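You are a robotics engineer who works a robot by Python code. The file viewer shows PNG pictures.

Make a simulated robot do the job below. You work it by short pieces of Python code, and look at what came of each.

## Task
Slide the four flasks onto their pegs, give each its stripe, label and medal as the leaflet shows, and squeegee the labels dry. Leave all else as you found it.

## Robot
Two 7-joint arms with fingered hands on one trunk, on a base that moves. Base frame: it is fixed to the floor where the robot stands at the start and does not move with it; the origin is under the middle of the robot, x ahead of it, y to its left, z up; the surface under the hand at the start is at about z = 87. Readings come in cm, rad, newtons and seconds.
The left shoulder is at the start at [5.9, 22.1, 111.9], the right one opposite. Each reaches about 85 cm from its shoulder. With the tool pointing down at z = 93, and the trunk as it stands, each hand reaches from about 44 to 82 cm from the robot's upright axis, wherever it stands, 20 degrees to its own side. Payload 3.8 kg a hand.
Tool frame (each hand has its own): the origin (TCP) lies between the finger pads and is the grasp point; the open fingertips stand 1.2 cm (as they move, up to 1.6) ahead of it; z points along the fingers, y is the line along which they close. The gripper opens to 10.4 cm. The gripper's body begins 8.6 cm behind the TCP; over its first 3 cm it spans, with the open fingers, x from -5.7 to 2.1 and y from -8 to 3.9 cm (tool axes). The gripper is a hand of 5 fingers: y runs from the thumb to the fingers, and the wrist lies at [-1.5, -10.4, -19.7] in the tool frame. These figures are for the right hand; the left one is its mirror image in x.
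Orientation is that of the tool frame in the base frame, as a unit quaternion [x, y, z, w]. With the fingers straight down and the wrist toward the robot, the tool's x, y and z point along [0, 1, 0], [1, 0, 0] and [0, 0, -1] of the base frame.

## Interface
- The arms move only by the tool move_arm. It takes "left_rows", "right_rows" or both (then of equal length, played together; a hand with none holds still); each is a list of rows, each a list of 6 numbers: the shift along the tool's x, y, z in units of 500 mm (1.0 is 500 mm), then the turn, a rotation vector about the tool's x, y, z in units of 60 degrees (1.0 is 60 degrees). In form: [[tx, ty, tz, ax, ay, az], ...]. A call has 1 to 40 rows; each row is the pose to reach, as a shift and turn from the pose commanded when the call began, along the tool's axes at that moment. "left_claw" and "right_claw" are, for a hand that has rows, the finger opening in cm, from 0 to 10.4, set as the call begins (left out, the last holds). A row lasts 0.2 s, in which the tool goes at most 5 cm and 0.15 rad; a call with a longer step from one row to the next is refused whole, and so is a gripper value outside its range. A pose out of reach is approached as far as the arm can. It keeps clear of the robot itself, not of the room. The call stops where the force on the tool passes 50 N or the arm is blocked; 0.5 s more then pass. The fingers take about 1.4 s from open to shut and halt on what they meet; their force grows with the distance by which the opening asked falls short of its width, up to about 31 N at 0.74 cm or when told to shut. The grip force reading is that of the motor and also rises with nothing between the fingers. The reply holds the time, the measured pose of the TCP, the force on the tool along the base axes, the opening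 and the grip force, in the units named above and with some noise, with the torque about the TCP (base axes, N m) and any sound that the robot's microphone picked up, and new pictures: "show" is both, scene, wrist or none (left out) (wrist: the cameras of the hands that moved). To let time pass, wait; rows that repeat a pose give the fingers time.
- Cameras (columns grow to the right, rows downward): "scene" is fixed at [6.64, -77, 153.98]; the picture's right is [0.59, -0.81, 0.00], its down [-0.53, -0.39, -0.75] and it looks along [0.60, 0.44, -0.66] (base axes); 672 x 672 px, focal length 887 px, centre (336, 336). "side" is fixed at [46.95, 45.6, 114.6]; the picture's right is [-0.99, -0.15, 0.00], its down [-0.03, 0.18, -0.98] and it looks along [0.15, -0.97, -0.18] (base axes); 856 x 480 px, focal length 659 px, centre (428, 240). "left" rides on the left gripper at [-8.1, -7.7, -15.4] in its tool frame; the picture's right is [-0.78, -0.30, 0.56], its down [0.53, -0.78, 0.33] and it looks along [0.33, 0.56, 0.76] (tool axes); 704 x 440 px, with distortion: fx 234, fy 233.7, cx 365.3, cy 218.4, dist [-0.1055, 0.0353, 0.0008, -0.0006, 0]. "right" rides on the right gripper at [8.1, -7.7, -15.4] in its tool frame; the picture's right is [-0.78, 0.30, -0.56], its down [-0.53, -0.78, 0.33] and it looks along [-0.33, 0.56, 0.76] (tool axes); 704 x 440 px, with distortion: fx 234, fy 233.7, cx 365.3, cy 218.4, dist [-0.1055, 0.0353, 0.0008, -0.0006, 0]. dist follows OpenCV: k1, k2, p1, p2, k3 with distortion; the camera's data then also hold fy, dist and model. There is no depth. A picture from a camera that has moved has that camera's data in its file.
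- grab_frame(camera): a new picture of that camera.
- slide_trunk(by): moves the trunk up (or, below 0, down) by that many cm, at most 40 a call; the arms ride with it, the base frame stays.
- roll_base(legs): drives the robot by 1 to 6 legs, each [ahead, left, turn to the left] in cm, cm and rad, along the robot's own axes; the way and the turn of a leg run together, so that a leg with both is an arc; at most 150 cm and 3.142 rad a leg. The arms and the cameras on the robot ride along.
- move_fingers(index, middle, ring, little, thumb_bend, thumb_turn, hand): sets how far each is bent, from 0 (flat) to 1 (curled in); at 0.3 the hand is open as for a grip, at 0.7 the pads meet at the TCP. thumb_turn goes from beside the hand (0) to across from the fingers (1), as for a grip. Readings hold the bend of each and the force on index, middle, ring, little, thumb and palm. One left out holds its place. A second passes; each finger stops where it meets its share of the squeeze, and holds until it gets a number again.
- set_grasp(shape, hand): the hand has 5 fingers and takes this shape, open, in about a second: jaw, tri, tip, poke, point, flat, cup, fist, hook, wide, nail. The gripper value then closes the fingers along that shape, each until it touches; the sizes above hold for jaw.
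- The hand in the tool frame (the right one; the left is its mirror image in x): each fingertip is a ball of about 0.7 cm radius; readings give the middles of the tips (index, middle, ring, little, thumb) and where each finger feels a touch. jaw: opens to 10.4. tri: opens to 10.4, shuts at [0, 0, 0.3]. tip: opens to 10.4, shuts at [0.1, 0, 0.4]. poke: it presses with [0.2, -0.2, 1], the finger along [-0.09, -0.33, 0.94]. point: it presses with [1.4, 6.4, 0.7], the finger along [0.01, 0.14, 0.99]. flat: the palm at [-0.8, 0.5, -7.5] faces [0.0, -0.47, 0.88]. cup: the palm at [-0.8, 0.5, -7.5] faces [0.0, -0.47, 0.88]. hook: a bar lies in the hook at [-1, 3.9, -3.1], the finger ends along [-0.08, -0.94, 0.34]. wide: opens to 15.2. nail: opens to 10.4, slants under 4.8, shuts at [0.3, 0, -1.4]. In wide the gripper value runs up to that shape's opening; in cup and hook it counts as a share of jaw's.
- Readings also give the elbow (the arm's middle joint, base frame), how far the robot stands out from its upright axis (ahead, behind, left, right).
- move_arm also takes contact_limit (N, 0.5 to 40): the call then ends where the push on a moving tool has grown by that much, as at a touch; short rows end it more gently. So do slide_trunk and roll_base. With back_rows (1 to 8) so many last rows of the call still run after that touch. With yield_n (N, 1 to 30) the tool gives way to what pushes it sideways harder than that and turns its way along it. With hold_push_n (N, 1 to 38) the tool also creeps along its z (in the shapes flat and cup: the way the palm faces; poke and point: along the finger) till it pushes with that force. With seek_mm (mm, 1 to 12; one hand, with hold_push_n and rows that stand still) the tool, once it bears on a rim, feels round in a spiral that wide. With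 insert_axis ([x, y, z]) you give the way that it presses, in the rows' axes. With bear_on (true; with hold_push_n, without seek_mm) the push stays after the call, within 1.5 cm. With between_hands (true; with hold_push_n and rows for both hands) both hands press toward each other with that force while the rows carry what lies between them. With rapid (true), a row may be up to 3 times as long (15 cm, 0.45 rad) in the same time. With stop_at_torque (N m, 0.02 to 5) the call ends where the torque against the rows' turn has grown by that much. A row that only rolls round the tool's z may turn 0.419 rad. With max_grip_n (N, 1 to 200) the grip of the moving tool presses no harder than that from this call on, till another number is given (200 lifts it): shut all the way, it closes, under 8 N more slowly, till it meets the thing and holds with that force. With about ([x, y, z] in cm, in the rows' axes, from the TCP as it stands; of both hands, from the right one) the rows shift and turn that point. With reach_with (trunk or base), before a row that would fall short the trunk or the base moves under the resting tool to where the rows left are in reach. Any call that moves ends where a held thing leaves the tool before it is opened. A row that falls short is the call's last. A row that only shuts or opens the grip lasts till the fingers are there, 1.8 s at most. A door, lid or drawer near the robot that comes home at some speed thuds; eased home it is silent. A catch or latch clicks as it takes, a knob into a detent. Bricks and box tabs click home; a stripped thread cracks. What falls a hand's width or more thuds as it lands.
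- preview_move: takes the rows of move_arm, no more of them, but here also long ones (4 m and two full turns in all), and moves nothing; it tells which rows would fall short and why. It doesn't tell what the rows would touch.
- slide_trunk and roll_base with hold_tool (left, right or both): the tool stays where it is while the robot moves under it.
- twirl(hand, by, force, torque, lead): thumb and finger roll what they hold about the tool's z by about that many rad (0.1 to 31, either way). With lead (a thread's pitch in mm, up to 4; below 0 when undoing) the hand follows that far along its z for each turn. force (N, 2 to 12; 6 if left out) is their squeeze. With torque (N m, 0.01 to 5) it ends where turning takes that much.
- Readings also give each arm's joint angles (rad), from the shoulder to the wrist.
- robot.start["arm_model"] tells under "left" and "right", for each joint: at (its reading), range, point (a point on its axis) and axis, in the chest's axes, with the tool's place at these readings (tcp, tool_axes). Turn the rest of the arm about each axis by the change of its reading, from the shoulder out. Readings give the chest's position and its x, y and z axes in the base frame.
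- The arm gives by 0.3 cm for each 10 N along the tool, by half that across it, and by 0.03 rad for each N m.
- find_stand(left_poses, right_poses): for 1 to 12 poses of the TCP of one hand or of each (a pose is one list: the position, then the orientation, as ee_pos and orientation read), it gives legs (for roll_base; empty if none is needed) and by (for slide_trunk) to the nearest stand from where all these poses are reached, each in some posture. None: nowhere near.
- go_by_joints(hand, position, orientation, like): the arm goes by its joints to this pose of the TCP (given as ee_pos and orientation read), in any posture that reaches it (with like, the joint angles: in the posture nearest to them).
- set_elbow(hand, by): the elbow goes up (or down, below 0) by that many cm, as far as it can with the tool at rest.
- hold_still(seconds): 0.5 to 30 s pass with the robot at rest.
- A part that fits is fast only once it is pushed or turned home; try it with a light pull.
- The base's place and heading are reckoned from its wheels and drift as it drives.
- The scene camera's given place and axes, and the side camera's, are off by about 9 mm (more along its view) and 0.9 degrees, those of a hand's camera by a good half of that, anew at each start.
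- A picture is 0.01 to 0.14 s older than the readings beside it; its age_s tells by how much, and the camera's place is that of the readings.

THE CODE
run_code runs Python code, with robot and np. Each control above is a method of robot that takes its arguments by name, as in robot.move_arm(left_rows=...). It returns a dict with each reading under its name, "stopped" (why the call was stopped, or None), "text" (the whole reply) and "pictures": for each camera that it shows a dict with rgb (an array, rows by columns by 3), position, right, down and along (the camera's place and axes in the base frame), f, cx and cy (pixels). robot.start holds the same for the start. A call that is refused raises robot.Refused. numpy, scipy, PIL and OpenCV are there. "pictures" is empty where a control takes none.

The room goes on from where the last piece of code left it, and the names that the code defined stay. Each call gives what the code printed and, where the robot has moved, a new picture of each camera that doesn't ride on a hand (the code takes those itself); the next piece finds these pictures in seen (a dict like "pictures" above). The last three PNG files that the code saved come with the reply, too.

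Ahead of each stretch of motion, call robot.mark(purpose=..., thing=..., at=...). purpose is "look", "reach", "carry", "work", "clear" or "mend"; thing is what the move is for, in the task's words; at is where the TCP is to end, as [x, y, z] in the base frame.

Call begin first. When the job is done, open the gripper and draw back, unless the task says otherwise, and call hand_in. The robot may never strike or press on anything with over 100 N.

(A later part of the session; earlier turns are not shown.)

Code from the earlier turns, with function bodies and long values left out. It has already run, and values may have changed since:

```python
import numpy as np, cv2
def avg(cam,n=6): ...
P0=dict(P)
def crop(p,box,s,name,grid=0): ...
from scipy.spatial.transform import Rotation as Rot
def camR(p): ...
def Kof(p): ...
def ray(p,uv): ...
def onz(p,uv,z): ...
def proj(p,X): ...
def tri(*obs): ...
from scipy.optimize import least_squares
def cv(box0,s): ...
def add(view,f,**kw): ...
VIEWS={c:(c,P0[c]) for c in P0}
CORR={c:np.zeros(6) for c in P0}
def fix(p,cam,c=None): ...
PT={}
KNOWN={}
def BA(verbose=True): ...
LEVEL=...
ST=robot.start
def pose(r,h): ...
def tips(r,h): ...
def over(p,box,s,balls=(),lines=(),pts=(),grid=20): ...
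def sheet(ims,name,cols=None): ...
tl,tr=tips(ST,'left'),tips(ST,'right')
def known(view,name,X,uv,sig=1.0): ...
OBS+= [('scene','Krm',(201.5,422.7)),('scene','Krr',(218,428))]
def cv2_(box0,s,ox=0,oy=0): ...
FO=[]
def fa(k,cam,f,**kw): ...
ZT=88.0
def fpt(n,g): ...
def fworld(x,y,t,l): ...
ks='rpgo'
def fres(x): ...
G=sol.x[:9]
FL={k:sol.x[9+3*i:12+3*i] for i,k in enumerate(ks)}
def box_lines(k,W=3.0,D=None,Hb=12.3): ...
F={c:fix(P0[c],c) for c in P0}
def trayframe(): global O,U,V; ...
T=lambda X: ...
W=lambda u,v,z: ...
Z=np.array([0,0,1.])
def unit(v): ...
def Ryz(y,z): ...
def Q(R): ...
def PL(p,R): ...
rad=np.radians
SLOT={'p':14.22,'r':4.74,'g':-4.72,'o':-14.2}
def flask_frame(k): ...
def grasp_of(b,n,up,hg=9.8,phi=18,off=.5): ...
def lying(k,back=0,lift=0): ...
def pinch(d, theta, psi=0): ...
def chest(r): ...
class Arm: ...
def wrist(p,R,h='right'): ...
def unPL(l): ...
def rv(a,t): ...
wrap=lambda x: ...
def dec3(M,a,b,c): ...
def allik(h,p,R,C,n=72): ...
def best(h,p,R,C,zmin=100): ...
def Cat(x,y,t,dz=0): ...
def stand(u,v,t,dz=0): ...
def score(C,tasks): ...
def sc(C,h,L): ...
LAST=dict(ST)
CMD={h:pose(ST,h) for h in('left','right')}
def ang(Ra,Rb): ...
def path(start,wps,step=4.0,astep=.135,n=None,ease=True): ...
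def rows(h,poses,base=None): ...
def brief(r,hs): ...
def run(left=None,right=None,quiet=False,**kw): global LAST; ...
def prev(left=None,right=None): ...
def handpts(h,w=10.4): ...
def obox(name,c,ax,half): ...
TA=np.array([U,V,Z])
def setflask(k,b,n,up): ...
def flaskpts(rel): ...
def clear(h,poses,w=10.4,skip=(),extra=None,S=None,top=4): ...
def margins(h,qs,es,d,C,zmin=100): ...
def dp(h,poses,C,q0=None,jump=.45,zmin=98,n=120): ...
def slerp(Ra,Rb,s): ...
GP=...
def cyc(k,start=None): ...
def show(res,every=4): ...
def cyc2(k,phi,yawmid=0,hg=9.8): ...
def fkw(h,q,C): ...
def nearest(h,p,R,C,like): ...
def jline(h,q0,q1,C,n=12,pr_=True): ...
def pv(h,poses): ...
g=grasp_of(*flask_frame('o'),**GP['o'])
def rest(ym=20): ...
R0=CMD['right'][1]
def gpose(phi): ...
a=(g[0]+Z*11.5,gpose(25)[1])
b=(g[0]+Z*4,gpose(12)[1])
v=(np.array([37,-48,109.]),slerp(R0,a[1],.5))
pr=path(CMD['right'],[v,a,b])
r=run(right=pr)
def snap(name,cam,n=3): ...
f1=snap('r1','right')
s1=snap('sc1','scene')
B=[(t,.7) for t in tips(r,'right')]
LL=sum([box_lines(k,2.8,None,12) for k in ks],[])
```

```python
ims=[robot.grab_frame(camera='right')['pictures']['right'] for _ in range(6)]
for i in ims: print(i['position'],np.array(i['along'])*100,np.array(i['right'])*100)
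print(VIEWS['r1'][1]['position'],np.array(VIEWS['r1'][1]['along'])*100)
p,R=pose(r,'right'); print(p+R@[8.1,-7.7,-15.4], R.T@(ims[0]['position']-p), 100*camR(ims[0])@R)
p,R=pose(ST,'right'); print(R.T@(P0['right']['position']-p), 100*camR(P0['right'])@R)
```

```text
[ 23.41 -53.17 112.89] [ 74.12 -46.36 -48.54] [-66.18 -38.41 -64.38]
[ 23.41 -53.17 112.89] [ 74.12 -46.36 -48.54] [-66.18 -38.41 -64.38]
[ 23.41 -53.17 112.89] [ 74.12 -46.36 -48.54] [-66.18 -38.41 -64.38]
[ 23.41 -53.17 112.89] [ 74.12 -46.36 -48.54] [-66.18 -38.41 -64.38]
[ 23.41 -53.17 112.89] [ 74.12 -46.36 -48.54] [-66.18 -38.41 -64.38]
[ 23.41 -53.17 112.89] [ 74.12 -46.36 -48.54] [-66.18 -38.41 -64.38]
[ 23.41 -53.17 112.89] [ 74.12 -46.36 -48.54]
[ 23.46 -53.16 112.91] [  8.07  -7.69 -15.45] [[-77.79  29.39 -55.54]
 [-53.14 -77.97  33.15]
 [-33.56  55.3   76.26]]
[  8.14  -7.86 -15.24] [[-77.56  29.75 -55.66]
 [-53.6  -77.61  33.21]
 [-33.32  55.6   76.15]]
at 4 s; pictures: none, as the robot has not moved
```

```python
from scipy.sparse import lil_matrix
MOUNT={'right':dict(position=np.array([8.1,-7.7,-15.4]),right=np.array([-.777,.296,-.5555]),down=np.array([-.534,-.777,.333]),along=np.array([-.333,.5555,.762])),
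       'left':dict(position=np.array([-8.1,-7.7,-15.4]),right=np.array([-.777,-.296,.5555]),down=np.array([.534,-.777,.333]),along=np.array([.333,.5555,.762]))}
for h in MOUNT:
    for k in('f','fy','cx','cy','dist'): MOUNT[h][k]=P0[h][k]
    VIEWS['own'+h]=(h,MOUNT[h])
OBS[:]=[o for o in OBS if not(o[0] in('left','right') and o[1].startswith('K'))]
ftl=np.array(ST['left_fingertips']); ftr=np.array(ST['right_fingertips'])
for n,i,uv in [('r',2,(327.2,217.8)),('m',1,(342.7,211)),('t',4,(393.5,329))]: known('ownleft','OL'+n,ftl[i],uv,1.)
for n,i,uv in [('r',2,(404.5,218)),('m',1,(389,210.3)),('t',4,(335.5,335))]: known('ownright','OR'+n,ftr[i],uv,1.)
VE={}; SHIFT={}  # per-view error, odometry group of a view
ODO={}
def odo_apply(p,o):
    Rz=rv(Z,o[2])[0]; q=dict(p); c=np.array([55,-37,0.]); q['position']=Rz@(np.array(p['position'])-c)+c+[o[0],o[1],0]
    for k in('right','down','along'): q[k]=Rz@np.array(p[k])
    return q
def vcam(v,C=None,E=None,OD=None):
    cam,p=VIEWS[v]; C=C or CORR; E=VE if E is None else E; OD=ODO if OD is None else OD
    if v in SHIFT: p=odo_apply(p,OD[SHIFT[v]])
    return fix(p,cam,C[cam]+E.get(v,0))
def BA(verbose=True):
    cams=list(CORR); cnt={}
    for v,n,u in OBS: cnt[n]=cnt.get(n,0)+1
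    names=sorted(n for n in cnt if n not in KNOWN and cnt[n]>1); idx={n:i for i,n in enumerate(names)}
    byv={v:[(n,u) for vv,n,u in OBS if vv==v and (n in idx or n in KNOWN)] for v in VIEWS}; byv={v:l for v,l in byv.items() if l}
    hv=[v for v in byv if VIEWS[v][0] in('left','right') and not v.startswith('own')]; gs=list(ODO)
    X0=[PT[n] if n in PT else tri(*[(vcam(v),u) for v,m,u in OBS if m==n])[0] for n in names]
    n1=6*len(cams); n2=n1+6*len(hv); n3=n2+3*len(gs)
    def unpack(x): return {c:x[6*i:6*i+6] for i,c in enumerate(cams)},{v:x[n1+6*i:n1+6*i+6] for i,v in enumerate(hv)},{g:x[n2+3*i:n2+3*i+3] for i,g in enumerate(gs)},x[n3:].reshape(-1,3)
    def res(x,ret=False):
        C,E,OD,X=unpack(x); out=[];det={}
        for v,l in byv.items():
            e=proj(vcam(v,C,E,OD),np.array([X[idx[n]] if n in idx else KNOWN[n][0] for n,u in l])).reshape(-1,2)-np.array([u for n,u in l]); det[v]=e
            w=np.array([1/0.4 if n in idx else 1/KNOWN[n][1] for n,u in l]); out.append((e*w[:,None]).ravel())
        for c in cams: out.append(C[c]/((1 if c in('scene','side') else .55)*np.array([.5,.5,.8,.012,.012,.012])))
        for v in hv: out.append(E[v]/[.07,.07,.07,.002,.002,.002])
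        for g_ in gs: out.append(OD[g_]/[2,2,.03])
        for g_ in LEVEL:
            z=np.array([X[idx[n],2] for n in g_ if n in idx]); out.append((z-z.mean())/.04)
        return det if ret else np.concatenate(out)
    x0=np.r_[np.concatenate([CORR[c] for c in cams]),np.ravel([VE.get(v,np.zeros(6)) for v in hv]),np.ravel([ODO[g_] for g_ in gs]),np.ravel(X0)]
    s=least_squares(res,x0,loss='soft_l1',f_scale=2,x_scale='jac',max_nfev=15)
    C,E,OD,X=unpack(s.x); CORR.update(C); VE.update(E); ODO.update(OD)
    for n in names: PT[n]=X[idx[n]]
    d=res(s.x,True)
    if verbose:
        for c in cams: print(c,CORR[c][:3],np.degrees(CORR[c][3:]))
        for g_ in gs: print('odo',g_,ODO[g_][:2],np.degrees(ODO[g_][2]))
        for v in d: print(v,'rms',np.sqrt((d[v]**2).mean()).round(2),*((VE[v][:3],np.degrees(VE[v][3:])) if v in VE else ()),[(n,e.round(1).tolist()) for (n,u),e in zip(byv[v],d[v]) if np.abs(e).max()>1.3])
    trayframe()
fA=cv((230,300),6); fB=cv((230,170),6)
add('r1',fA,oFR=(446,117),oNR=(468,144),oNL=(369,295),oFL=(348,260),gFR=(212,466),gNR=(227,506),gNL=(116,672),gFL=(108,620),oRf=(686,255),oRn=(1138,757),oLf=(514,509),gRf=(434,636),bgR=(432,615),boL=(520,477),pego=(511,297),pegg=(267,671),tNR=(1272,668),FoBL=(1272,181),FosBL=(1316,213))
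add('r1',fB,Fom=(703,438),Fpm=(134,498),Frm=(86,415),Fgm=(363,147),Fpc=(322,633),FpTL=(322,722),FpTR=(424,598),FpBR=(576,692),FpBL=(486,815))
for k,p_,n,uv in FO:
    v_=[c for c in('scene','side','right') if np.allclose(F[c]['position'],p_['position'],atol=.01)][0]
    OBS.append((v_,'F'+k+('m' if n=='mouth' else n),uv))
fC=cv((250,470),5.5); tr=tips(r,'right')
known('scene','Kt1',tr[4],fC(271,222),1.3); known('scene','Ki1',tr[0],fC(1120,552),1.5)
LEVEL.append(['Fom','Fpm','Frm','Fgm'])
BA()
for n in ['dFRb','m1','m4','pNL','oNR','pLn','oRn','Fom','Fpm','Frm','Fgm']: print(n,PT[n])
print(O,np.degrees(np.arctan2(U[1],U[0])))
```

```text
Traceback (most recent call last):
  File "code26", line 55, in <module>
    v_=[c for c in('scene','side','right') if np.allclose(F[c]['position'],p_['position'],atol=.01)][0]
       ~~~~~~~~~~~~~~~~~~~~~~~~~~~~~~~~~~~~~~~~~~~~~~~~~~~~~~~~~~~~~~~~~~~~~~~~~~~~~~~~~~~~~~~~~~~~~^^^
IndexError: list index out of range
at 4 s; pictures: none, as the robot has not moved
```

```python
for k,p_,n,uv in FO:
    v_=[c for c in('scene','side','right') if np.allclose(F[c]['position'],p_['position'],atol=2)][0]
    OBS.append((v_,'F'+k+('m' if n=='mouth' else n),uv))
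fC=cv((250,470),5.5); tr=tips(r,'right')
known('scene','Kt1',tr[4],fC(271,222),1.3); known('scene','Ki1',tr[0],fC(1120,552),1.5)
LEVEL.append(['Fom','Fpm','Frm','Fgm'])
BA()
for n in ['dFRb','m1','m4','pNL','oNR','pLn','oRn','Fom','Fpm','Frm','Fgm']: print(n,PT[n])
print(O,np.degrees(np.arctan2(U[1],U[0])))
```

```text
scene [ 0.09  0.68 -0.12] [-0.19  1.41  0.32]
side [-0.32  0.03  0.68] [-0.17 -0.5  -0.03]
left [-0.01  0.27 -0.53] [-0.2  -0.3   0.45]
right [-0.08  0.35  0.23] [-0.09  0.47 -0.07]
scene rms 0.42 [('Krt', [1.1, -2.4]), ('Krm', [0.9, -1.3]), ('Kt1', [-1.3, 1.7]), ('Ki1', [-1.9, 0.7])]
side rms 0.3 []
left rms 0.17 [ 0.04  0.06 -0.03] [-0.06  0.02  0.04] []
right rms 0.26 [ 0.03 -0.02 -0.09] [-0.03  0.09  0.08] []
r1 rms 0.28 [-0.14  0.09  0.06] [-0.01 -0.11 -0.08] []
ownright rms 0.51 []
ownleft rms 0.37 []
dFRb [ 69.22 -10.27  87.99]
m1 [58.04 -5.57 92.98]
m4 [48.85 -1.8  92.98]
pNL [ 63.52 -21.52  93.01]
oNR [ 55.07 -52.84  92.98]
pLn [ 45.75 -15.42  89.59]
oRn [ 36.65 -49.07  89.61]
Fom [ 38.09 -59.12 103.72]
Fpm [ 61.07 -58.19 103.69]
Frm [ 72.31 -61.11 103.73]
Fgm [ 62.01 -70.   103.71]
[ 59.32 -37.13   0.  ] -15.16171408528185
at 4 s; pictures: none, as the robot has not moved
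```

```python
F={c:vcam(c) for c in P0}
def refit_flasks():
    global G,ZT
    FO2=[(n[1],vcam(v),'mouth' if n[2:]=='m' else n[2:],u) for v,n,u in OBS if n[0]=='F' and n[1] in 'rpgo']
    f=lambda x:np.concatenate([proj(p,fworld(*x[9+3*ks.index(k):12+3*ks.index(k)],fpt(n,x[:9])))-uv for k,p,n,uv in FO2])
    sol=least_squares(f,np.r_[G,np.ravel([FL[k] for k in ks])],loss='soft_l1'); G=sol.x[:9]
    for i,k in enumerate(ks): FL[k]=sol.x[9+3*i:12+3*i]; print(k,FL[k][:2],np.degrees(FL[k][2]).round(1)); setflask(k,*flask_frame(k))
    print(G,np.sqrt((sol.fun**2).mean()))
ZT=87.95; refit_flasks()
print([T(PT['peg'+k]) for k in 'prgo'],[T(PT[n]) for n in('bpL','bpR','bgL','bgR','boL')])
g=grasp_of(*flask_frame('o'),**GP['o'])
r=run(right=path(CMD['right'],[g],step=2),right_claw=8.5)
r=run(right=[g],right_claw=0)
print(r['right_fingertips'],r['right_bend'])
f2=snap('r2','right'); s2=snap('sc2','scene')
LL=box_lines('o',2.8,None,12)
sheet([over(f2,(260,150,520,400),3,lines=LL),over(s2,(260,450,500,672),3.3,lines=LL)],'a.png')
```

```text
r [ 72.32 -61.12] 168.1
p [ 61.04 -58.22] 154.8
g [ 61.93 -70.01] -102.5
o [ 38.1  -59.14] 187.2
[ 1.61 15.77 10.08  2.12  8.44  2.75  2.11  1.94  1.12] 0.2740197755990926
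[array([-1.84, 14.23, 90.8 ]), array([-1.81,  4.77, 90.78]), array([-1.81, -4.69, 90.75]), array([ -1.78, -14.13,  90.69])] [array([-3.68, 17.29, 89.08]), array([-3.62, 11.23, 89.06]), array([-3.7 , -1.73, 89.12]), array([-3.61, -7.75, 89.05]), array([ -3.76, -11.27,  89.25])]
right T [-15.14 -26.96  97.62] dcmd [-0.05 -0.01 -0.13] ang 0.24 F [0.0, 0.2, 0.5] Tq [-0.02, -0.05, -0.02] w 8.18 g 0.0 ff [0.0, 0.0, 0.1, 0.0, 0.1, 0.0] q [ 2.17  2.56 -2.09  2.21  0.06 -0.3   2.55]
clock 5.2 stopped None []
right T [-15.15 -26.97  97.65] dcmd [-0.06 -0.01 -0.1 ] ang 0.38 F [0.1, -0.8, -0.7] Tq [-0.11, -0.03, 0.02] w 4.59 g 30.6 ff [16.4, 9.5, 3.8, 0.0, 29.0, 0.1] q [ 2.18  2.56 -2.09  2.2   0.06 -0.3   2.54]
clock 7.3 stopped None []
[[0.44, 3.33, 0.42], [-1.11, 3.43, 0.42], [-2.78, 3.36, 0.04], [-4.13, 2.88, -1.19], [-0.06, -3.36, 0.34]] [0.5, 0.5, 0.5, 0.55, 0.55, 1.0]
at 7 s; pictures: scene, side, a.png
```

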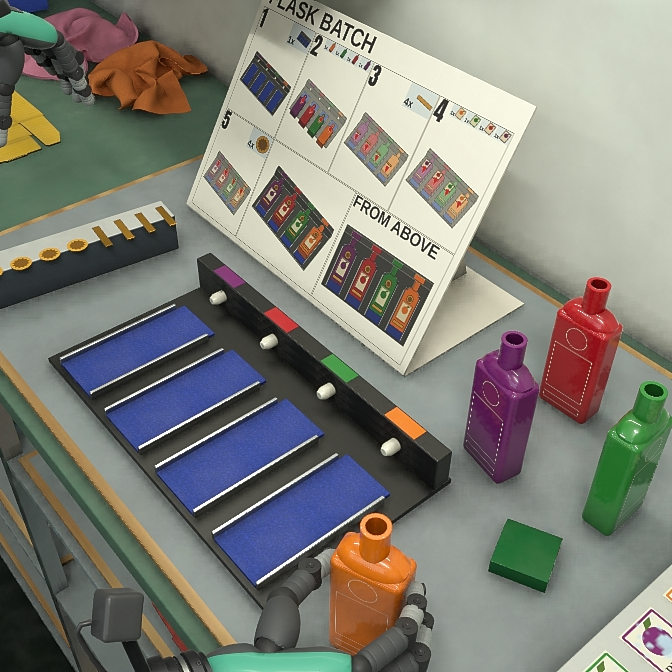

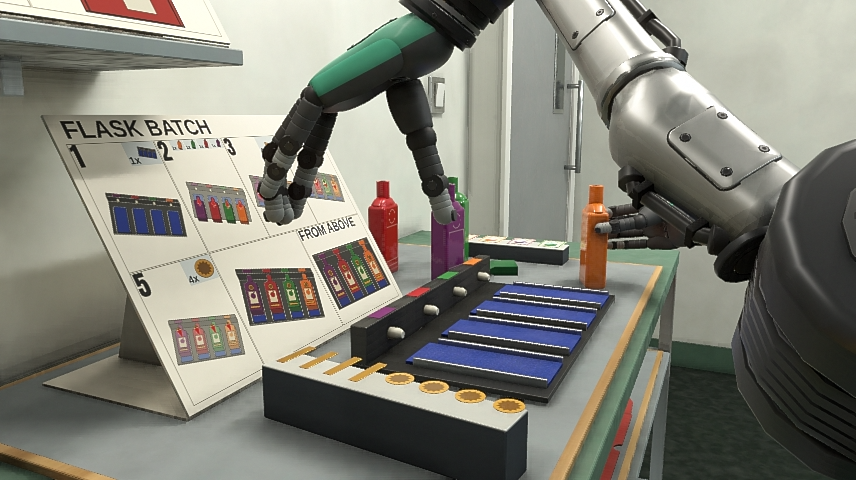

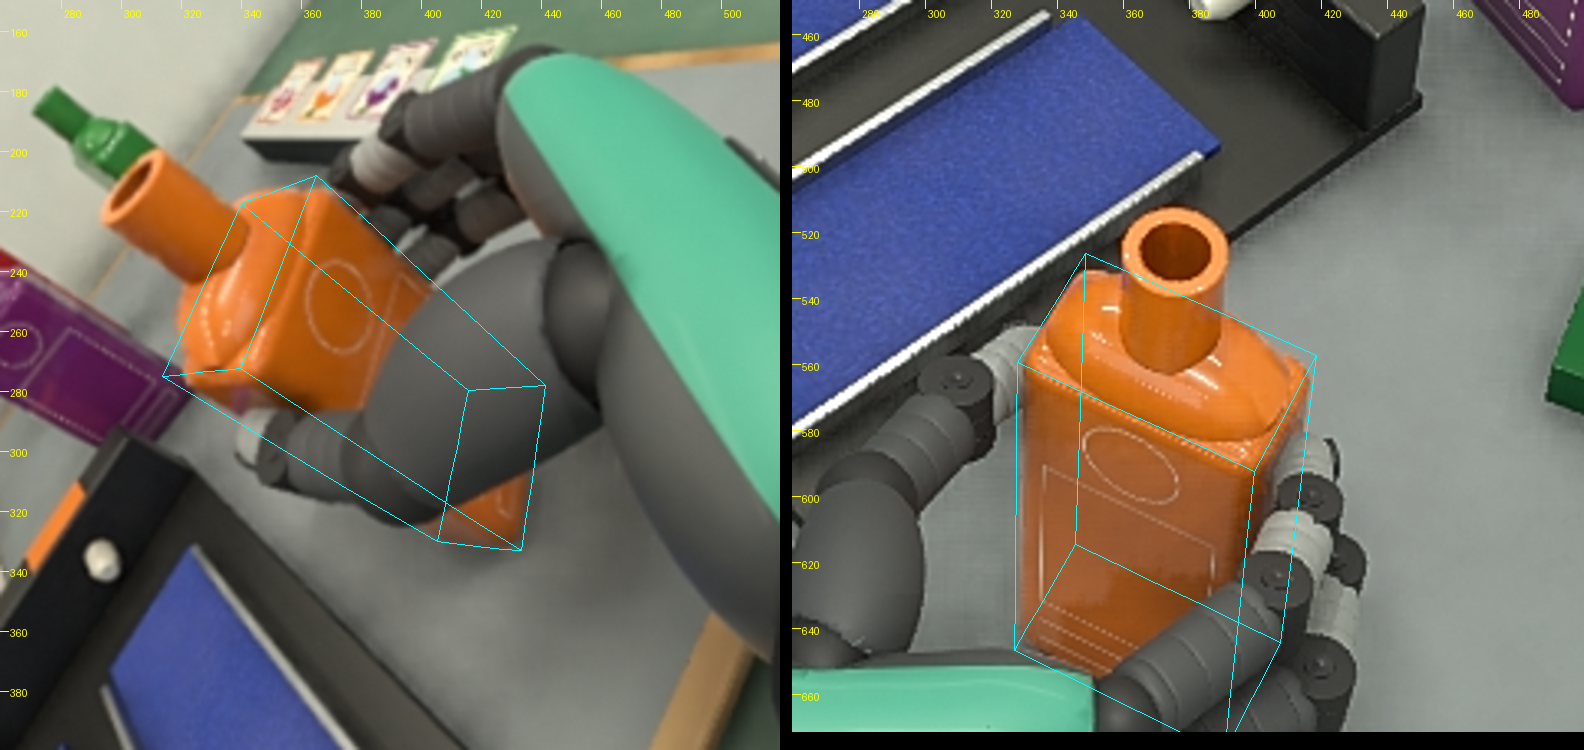

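```python
def relof(pose_,fr): p,R=pose_; b,n,up=fr; return R.T@(b-p),R.T@n,R.T@up
def tool_for(rel,fr):
    b,n,up=fr; rb,rn,ru=rel; R=np.c_[n,up,np.cross(n,up)]@np.c_[rn,ru,np.cross(rn,ru)].T; return b-R@rb,R
def lying(k,back=0,lift=0): return W(-15.77-back,SLOT[k],90.70+lift),Z,U
SLOT={k:np.mean([T(PT[k+b])[1] for b in('Lf','Ln','Rf','Rn')]) for k in 'prgo'}; print(SLOT)
rel=relof(pose(LAST,'right'),flask_frame('o'))
g=CMD['right']; pl=tool_for(rel,lying('o',back=2.8,lift=1.5))
up=(g[0]+Z*4,g[1]); ab=(pl[0]+Z*3.5-U*.5,pl[1]); mid=(up[0]*.4+ab[0]*.6+Z*5,rv(Z,rad(8))[0]@slerp(g[1],pl[1],.55))
pr=path(g,[up,mid,ab,pl]); clear('right',pr[1:],5.4,skip=('fo','no'),extra=flaskpts(rel)); t=pv('right',pr+[tool_for(rel,lying('o'))]); print(t)
if 'every row' in t:
    robot.mark(purpose='carry',thing='orange flask',at=tool_for(rel,lying('o',back=2.8))[0].tolist())
    r=run(right=pr)
    def flines(fr,W_=2.7):
        b,n,up=fr; a=np.cross(up,n); X=lambda aa,nn,h:b+a*aa+n*nn+up*h; d,H,hc,w,h1,h2,w2,h3,h4=G
        L=[[X(-w,d,h1),X(w,d,h1),X(w,d,h2),X(-w,d,h2),X(-w,d,h1)],[X(-w2,d,h3),X(w2,d,h3),X(w2,d,h4),X(-w2,d,h4),X(-w2,d,h3)]]
        tt=np.linspace(0,2*np.pi,25); L+=[[X(1.15*np.cos(t),d,hc+1.15*np.sin(t)) for t in tt],[X(1.05*np.cos(t),1.05*np.sin(t),H) for t in tt]]
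        return L
    def held(r,h,rel): p,R=pose(r,h); return p+R@rel[0],R@rel[1],R@rel[2]
    f3=snap('r3','right'); s3=snap('sc3','scene'); d3=snap('sd3','side'); LL=flines(held(r,'right',rel))
    sheet([over(f3,(260,150,520,400),3,lines=LL,pts=list(PT.values())),over(s3,(190,390,450,620),3,lines=LL)],'a.png'); over(d3,(440,220,640,320),7,lines=LL).save('b.png')
```

```text
{'p': 14.208359134293104, 'r': 4.747238956524458, 'g': -4.711644303113168, 'o': -14.198830674911083}
clear right 15 rows [(0.91, 'tray', 14, (-8.8, -2.3, 3.2)), (2.58, 'table', 14, (-8.8, -2.3, 3.2)), (2.9, 'wall', 14, (5.0, 0.0, -0.4)), (9.24, 'fp', 14, (5.0, 0.0, -0.4))]
every row is in reach
right T [ -8.87 -14.29  92.78] dcmd [-0.03 -0.09  0.12] ang 0.18 F [0.5, -0.3, 0.2] Tq [0.05, 0.14, 0.01] w 4.4 g 30.9 ff [16.8, 9.0, 4.8, 0.0, 30.5, 0.0] q [ 2.17  1.14 -2.1   1.54  1.3  -1.92  2.06]
clock 11.3 stopped None []
at 11 s; pictures: scene, side, a.png, b.png
```

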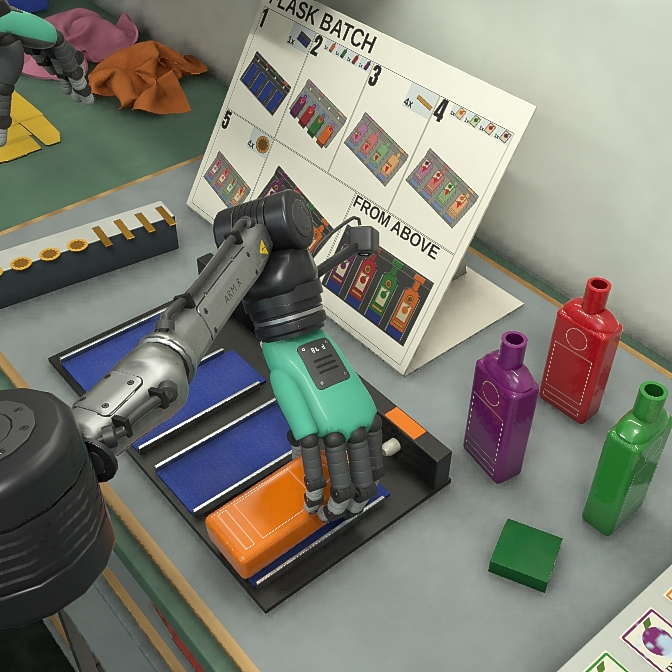

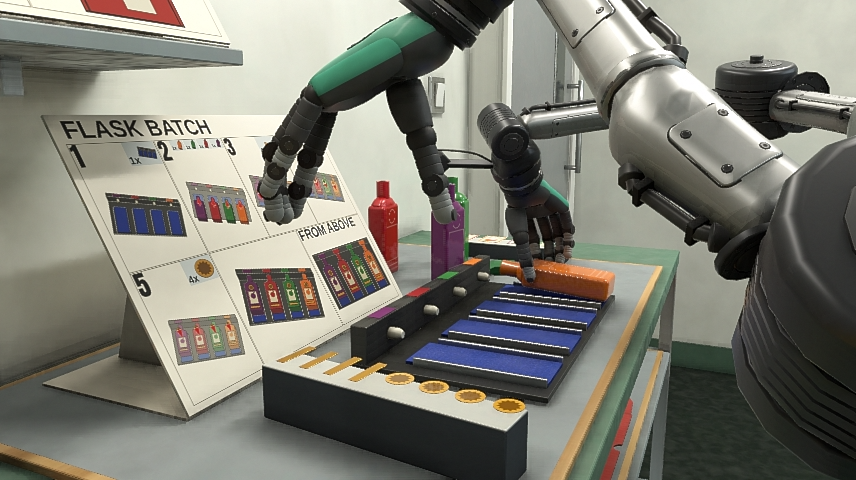

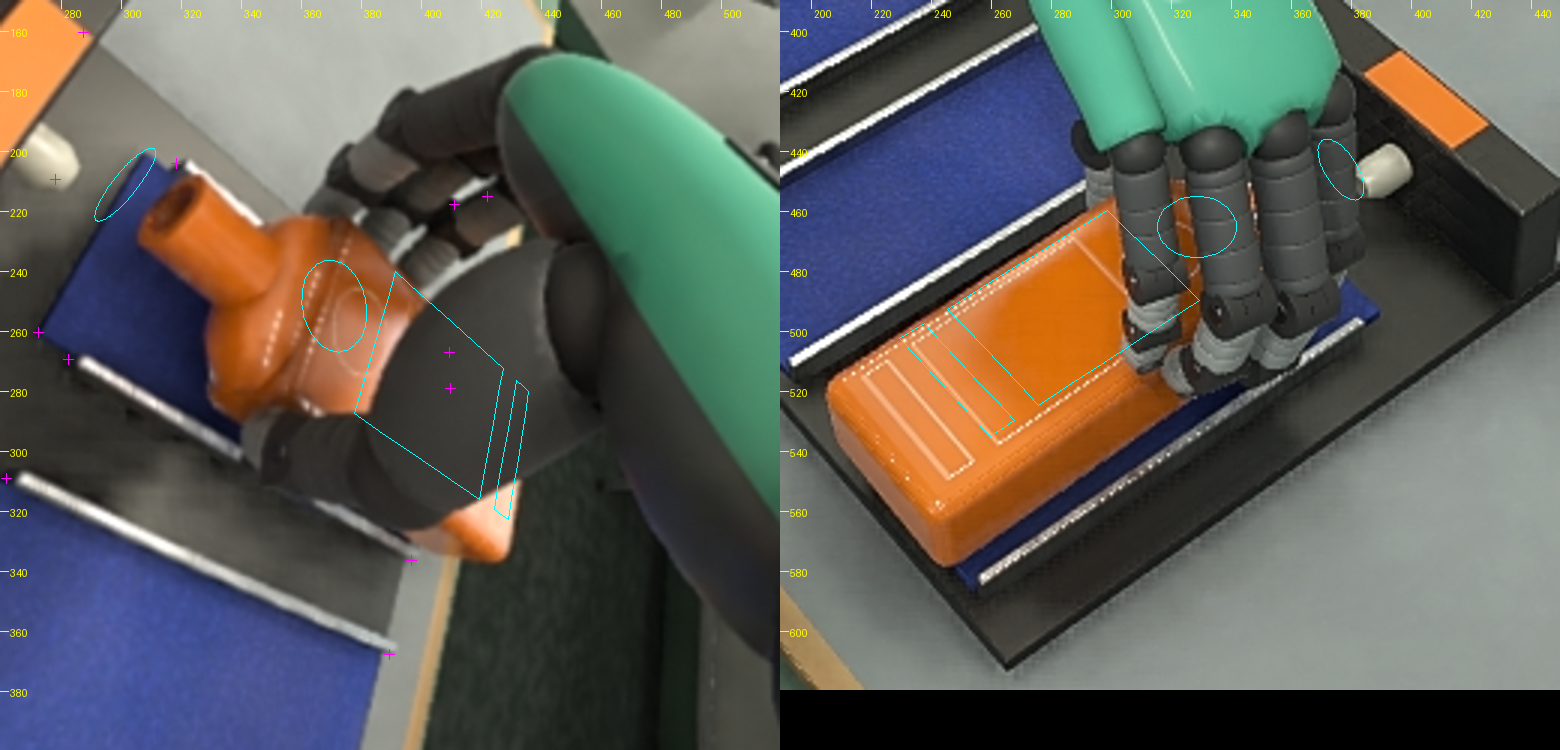

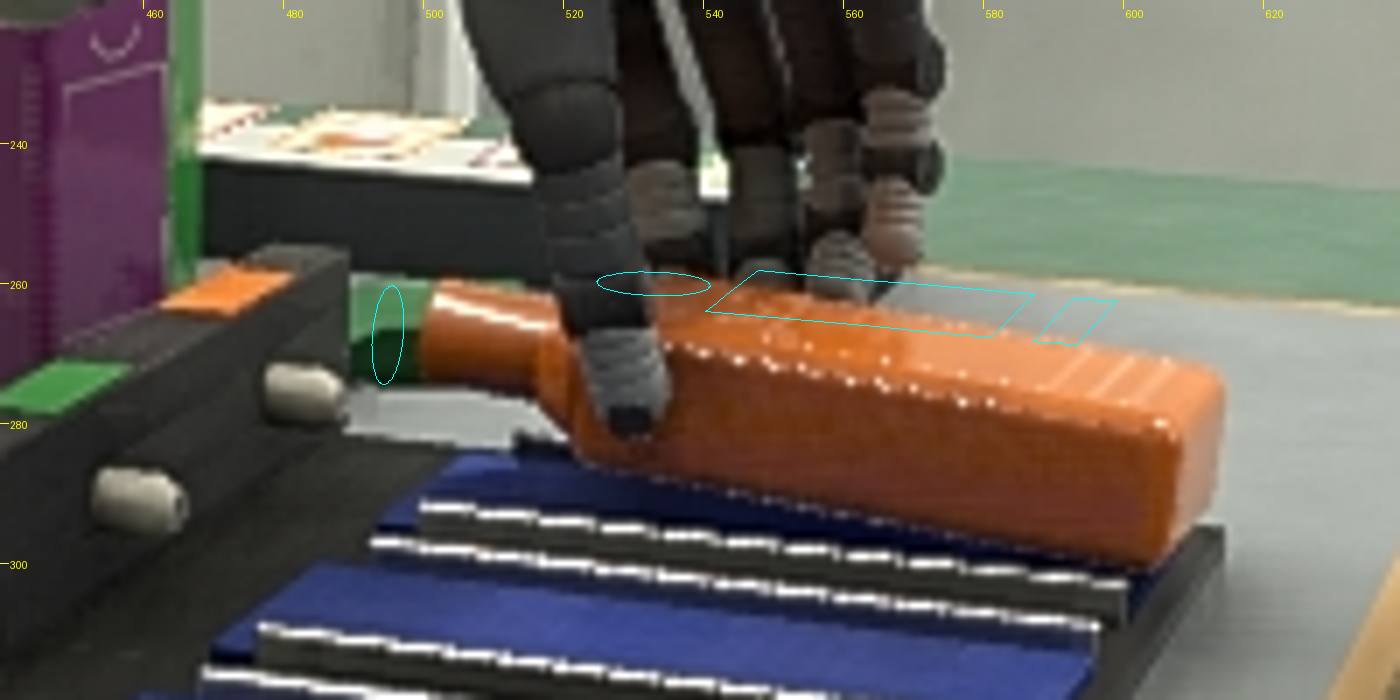

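```python
print(r['right_fingertips'],r['right_bend'])
over(f3,(200,60,480,330),5,pts=list(PT.values()),grid=10).save('a.png')
over(f3,(150,250,450,440),4.6,pts=list(PT.values()),grid=10).save('b.png')
over(s3,(195,440,400,600),7,grid=10,balls=[(t,.7) for t in tips(r,'right')]).save('c.png')
```

```text
[[0.62, 3.29, 0.44], [-1.09, 3.3, 0.42], [-2.84, 3.28, 0.05], [-4.13, 2.88, -1.19], [-0.18, -3.24, 0.29]] [0.5, 0.5, 0.5, 0.55, 0.55, 1.0]
at 11 s; pictures: a.png, b.png, c.png
```

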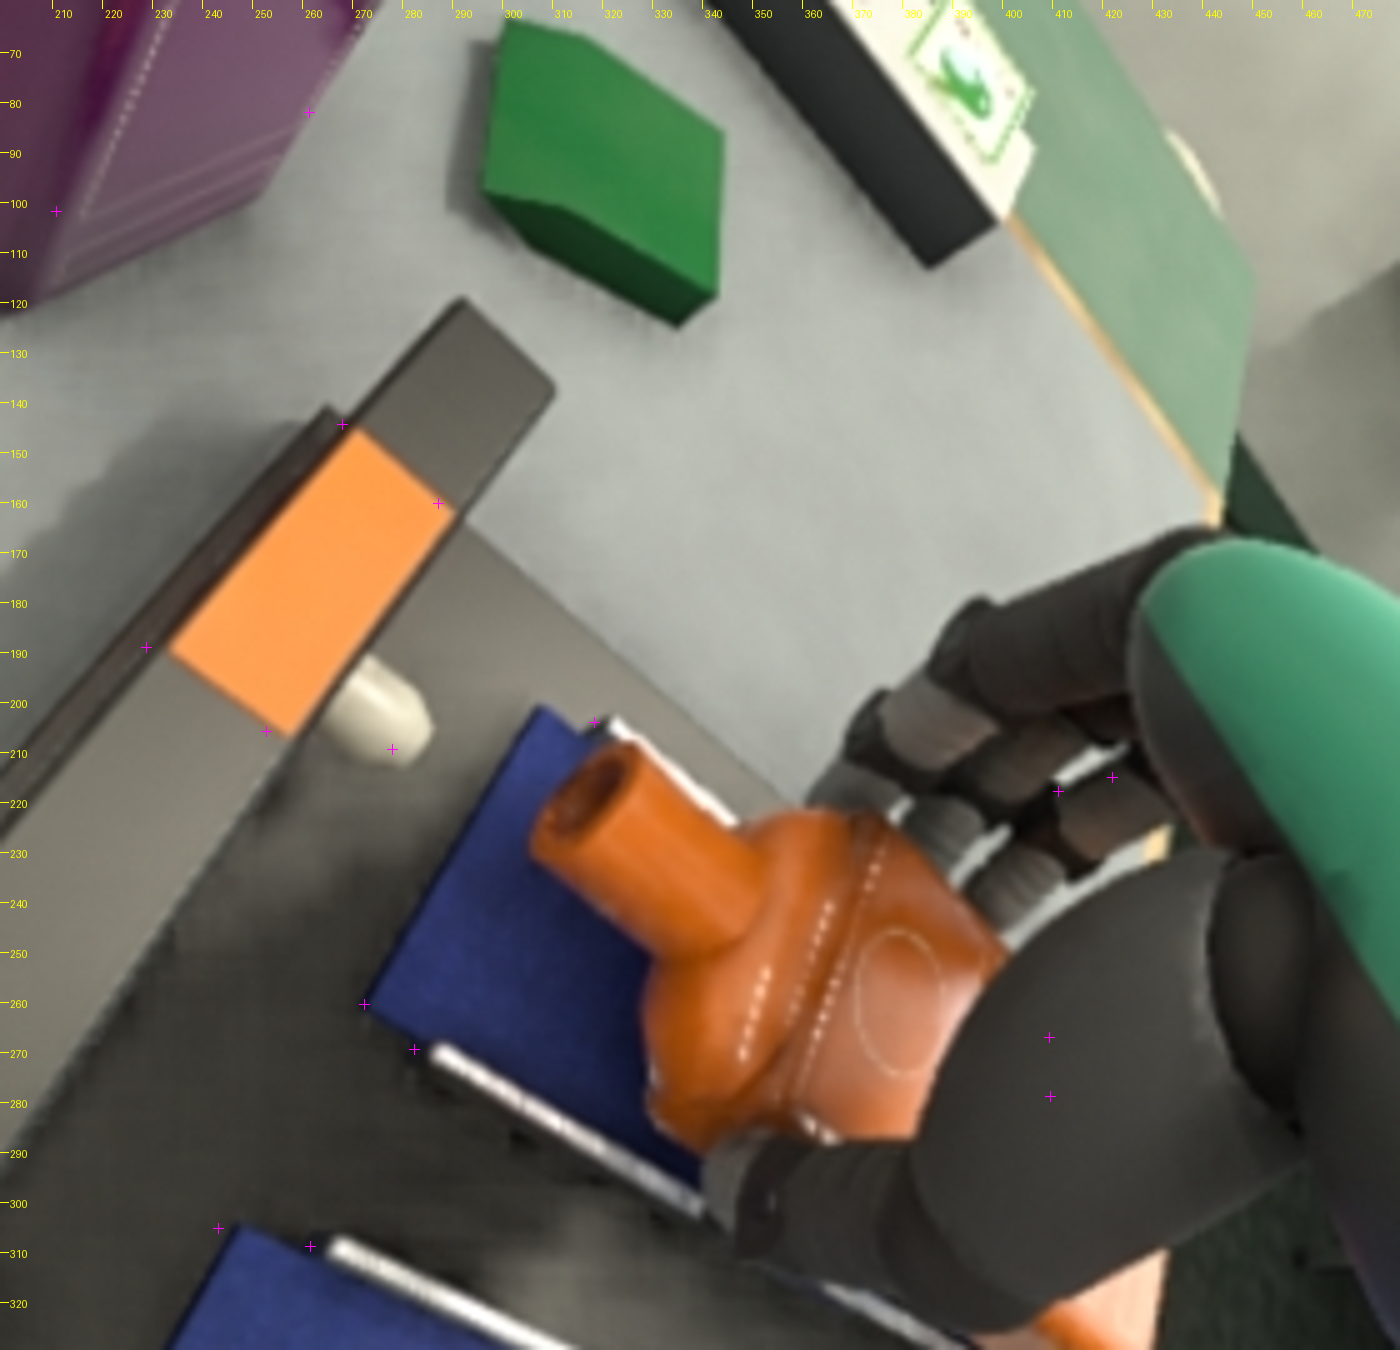

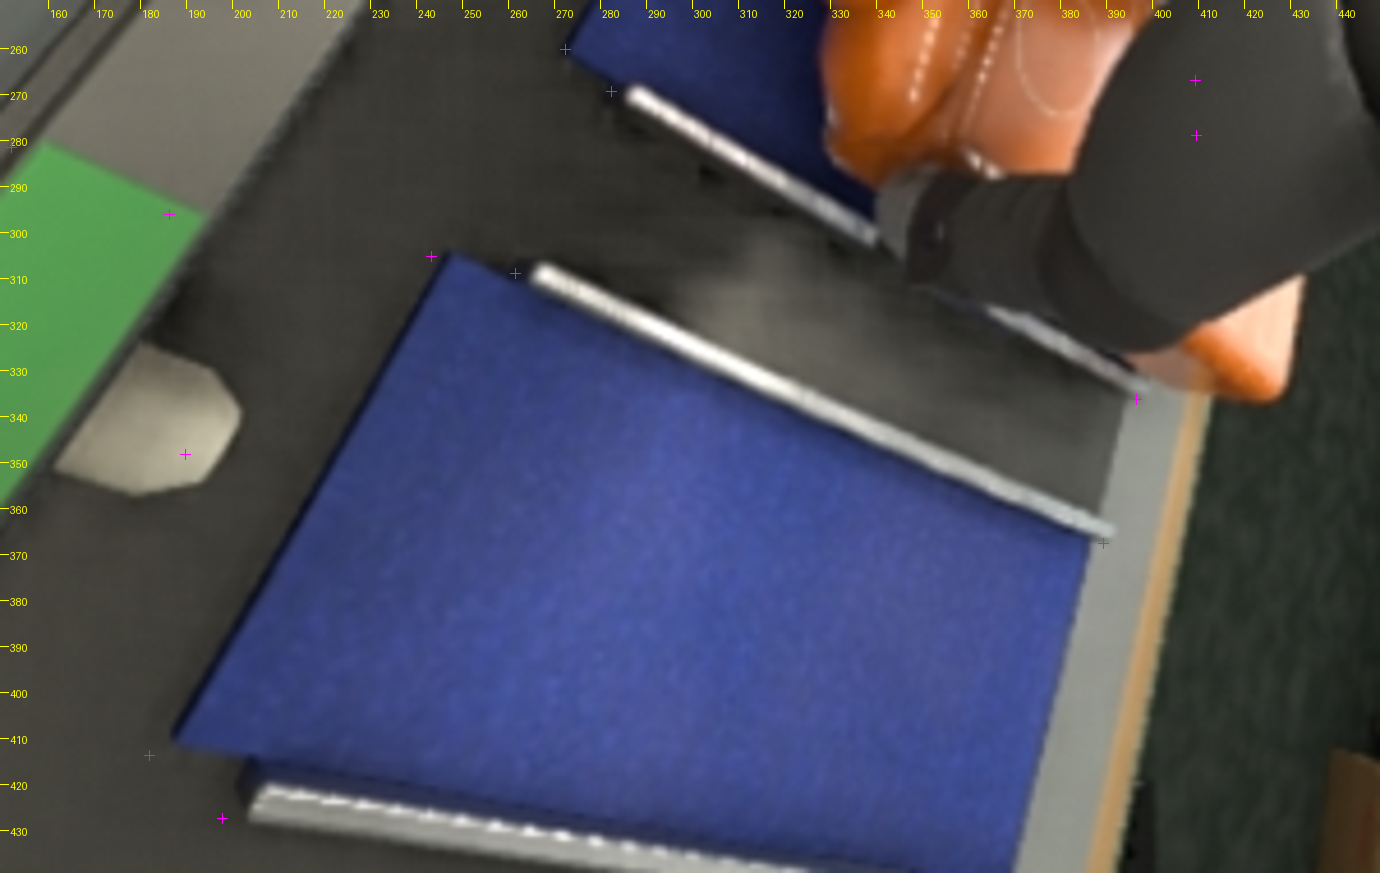

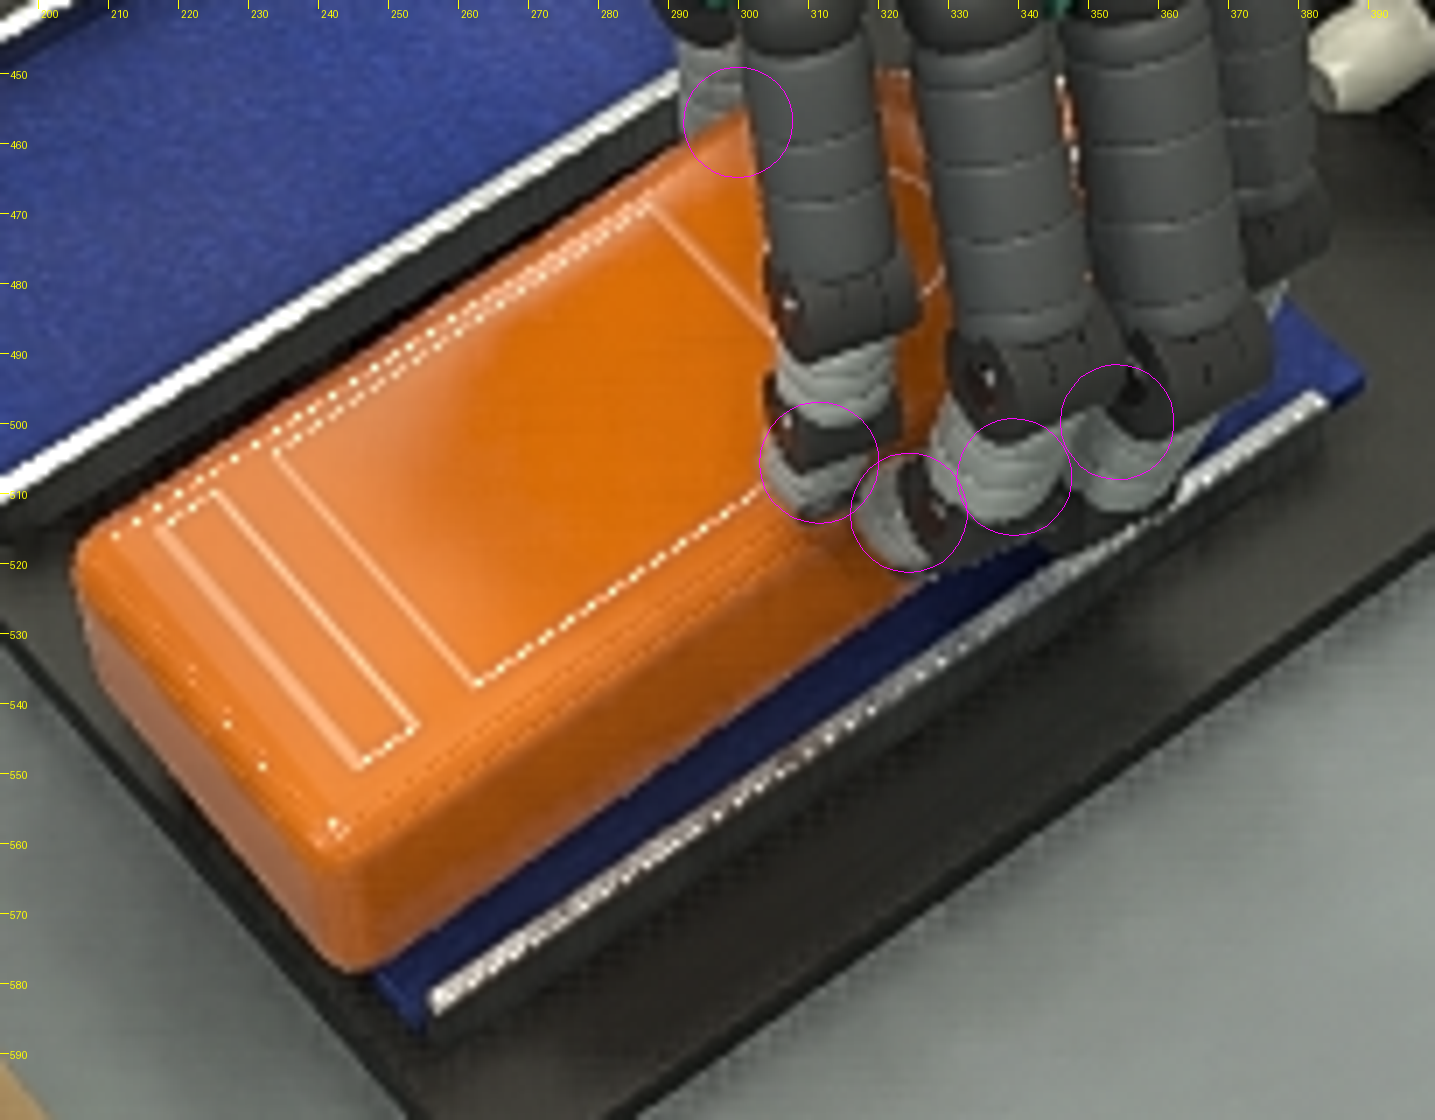

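```python
fA=cv((200,60),5); fB=cv((150,250),4.6); fC=cv((195,440),7); fD=cv((440,220),7)
add('r3',fA,oFR=(357,428),oNR=(456,512),oNL=(290,738),oFL=(167,649),oRf=(611,722),oLf=(435,1051),gRf=(333,1246),bgR=(239,1224),FpBL=(82,220))
add('r3',fB,gNR=(204,217),gFR=(44,141),gRn=(1112,533),oLn=(1148,389),gLf=(258,795),bgL=(174,742))
BA(); F={c:vcam(c) for c in P0}
def fitflask(obs,fr0):
    b,n,up=fr0; R0=np.c_[np.cross(up,n),n,up]
    def fr(x): R=Rot.from_rotvec(x[3:]).as_matrix()@R0; return b+x[:3],R[:,1],R[:,2]
    def f(x):
        bb,nn,uu=fr(x); a=np.cross(uu,nn)
        return np.concatenate([proj(p,bb+np.array(fpt(nm,G))@np.array([a,nn,uu]))-uv for p,nm,uv in obs]+[x[3:]/.5])
    s=least_squares(f,np.zeros(6)); print('fit res',s.fun[:-3].round(1)); return fr(s.x)
obs=[(vcam('sc3'),n,fC(*v)) for n,v in dict(TL=(647,204),BL=(274,454),BR=(479,686),sTL=(215,491),sTR=(417,725),sBR=(358,768),sBL=(157,529)).items()]
obs+=[(vcam('r3'),'mouth',fA(585,798)),(vcam('r3'),'c',fA(898,1002)),(vcam('sd3'),'mouth',fD(436,330))]
fr=fitflask(obs,held(r,'right',rel)); print(T(fr[0]),fr[1]@TA.T,fr[2]@TA.T,T(fr[0]+fr[2]*G[1]))
rel0=rel; rel=relof(pose(r,'right'),fr); print(rel0,rel)
print({k:np.mean([T(PT[k+b])[1] for b in('Lf','Ln','Rf','Rn')]).round(2) for k in 'prgo'},[T(PT['peg'+k]) for k in 'prgo'],O,U)
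```

```text
scene [ 0.07  0.74 -0.09] [-0.16  1.41  0.35]
side [-0.37  0.02  0.72] [-0.17 -0.44 -0.08]
left [-0.03  0.28 -0.54] [-0.17 -0.23  0.47]
right [-0.07  0.3   0.14] [-0.2   0.4  -0.03]
scene rms 0.42 [('Krt', [1.3, -2.6]), ('Krm', [1.2, -1.6]), ('Kt1', [-1.0, 1.5]), ('Ki1', [-1.4, 0.4])]
side rms 0.32 []
left rms 0.18 [ 0.04  0.07 -0.03] [-0.06  0.02  0.04] []
right rms 0.26 [ 0.08 -0.   -0.08] [-0.01  0.1   0.03] []
r1 rms 0.31 [-0.12  0.1   0.12] [ 0.05 -0.05 -0.09] []
ownright rms 0.73 []
ownleft rms 0.41 []
r3 rms 0.23 [-0.08 -0.   -0.07] [-0.11 -0.1   0.07] []
fit res [ 0.6 -0.2 -0.2 -0.  -0.6  0.2  0.3  0.   0.1  0.2  0.2 -0.2  0.5  0.   0.2  0.1  0.3  0.6 -0.1  0.4]
[-19.53 -13.91  91.08] [-0.09 -0.01  1.  ] [ 1.   -0.03  0.09] [ -3.82 -14.3   92.49]
(array([-9.47, -0.06,  2.15]), array([-0.18, -0.  , -0.98]), array([ 0.98,  0.01, -0.18])) (array([-10.25,  -0.44,   3.57]), array([-0.26,  0.01, -0.96]), array([ 0.96,  0.03, -0.26]))
{'p': 14.21, 'r': 4.74, 'g': -4.73, 'o': -14.22} [array([-1.82, 14.23, 90.83]), array([-1.8 ,  4.76, 90.8 ]), array([-1.81, -4.7 , 90.79]), array([ -1.78, -14.13,  90.73])] [ 59.26 -37.13   0.  ] [ 0.97 -0.26  0.  ]
at 11 s; pictures: none, as the robot has not moved
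```

```python
def lying(k,back=0,lift=0): return W(-15.77-back,SLOT[k],90.75+lift),Z,U
a=tool_for(rel,lying('o',back=2.7,lift=.7)); b=tool_for(rel,lying('o',back=2.4,lift=-.25))
t=pv('right',[a,b,tool_for(rel,lying('o',back=-.3))]); print(t)
if 'every row' in t:
    r=run(right=path(CMD['right'],[a],step=1.,astep=.05,ease=False))
    r=run(right=path(CMD['right'],[b],step=.25,ease=False),contact_limit=2.5)
    print(r['right_fingertips'])
    f4=snap('r4','right'); s4=snap('sc4','scene'); d4=snap('sd4','side'); LL=flines(held(r,'right',rel))
    sheet([over(f4,(220,130,480,380),3,lines=LL,pts=list(PT.values())),over(s4,(190,390,450,620),3,lines=LL)],'a.png'); over(d4,(440,220,640,320),7,lines=LL).save('b.png')
```

```text
every row is in reach
right T [ -7.71 -14.28  92.07] dcmd [-0.07  0.04 -0.12] ang 0.47 F [-0.1, 0.0, -1.1] Tq [0.01, -0.06, -0.01] w 4.35 g 31.0 ff [17.2, 8.7, 4.0, 0.0, 29.9, 0.0] q [ 2.12  1.05 -2.11  1.41  1.32 -1.92  1.96]
clock 12.2 stopped None []
(resynced right )
right T [ -7.47 -14.39  91.39] dcmd [0. 0. 0.] ang 0.0 F [0.1, -0.7, -0.4] Tq [0.06, 0.05, 0.0] w 4.35 g 30.8 ff [16.9, 8.8, 4.7, 0.1, 30.4, 0.0] q [ 2.1   1.03 -2.1   1.38  1.33 -1.91  1.95]
clock 13.8 stopped stopped in row 4 (right hand): the force on the tool changed by as much as was asked; the commanded pose now lies on the row's line, as far along as the tool got []
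[[0.62, 3.29, 0.44], [-1.09, 3.3, 0.42], [-2.73, 3.35, 0.01], [-4.13, 2.88, -1.19], [-0.07, -3.23, 0.31]]
at 14 s; pictures: scene, side, a.png, b.png
```

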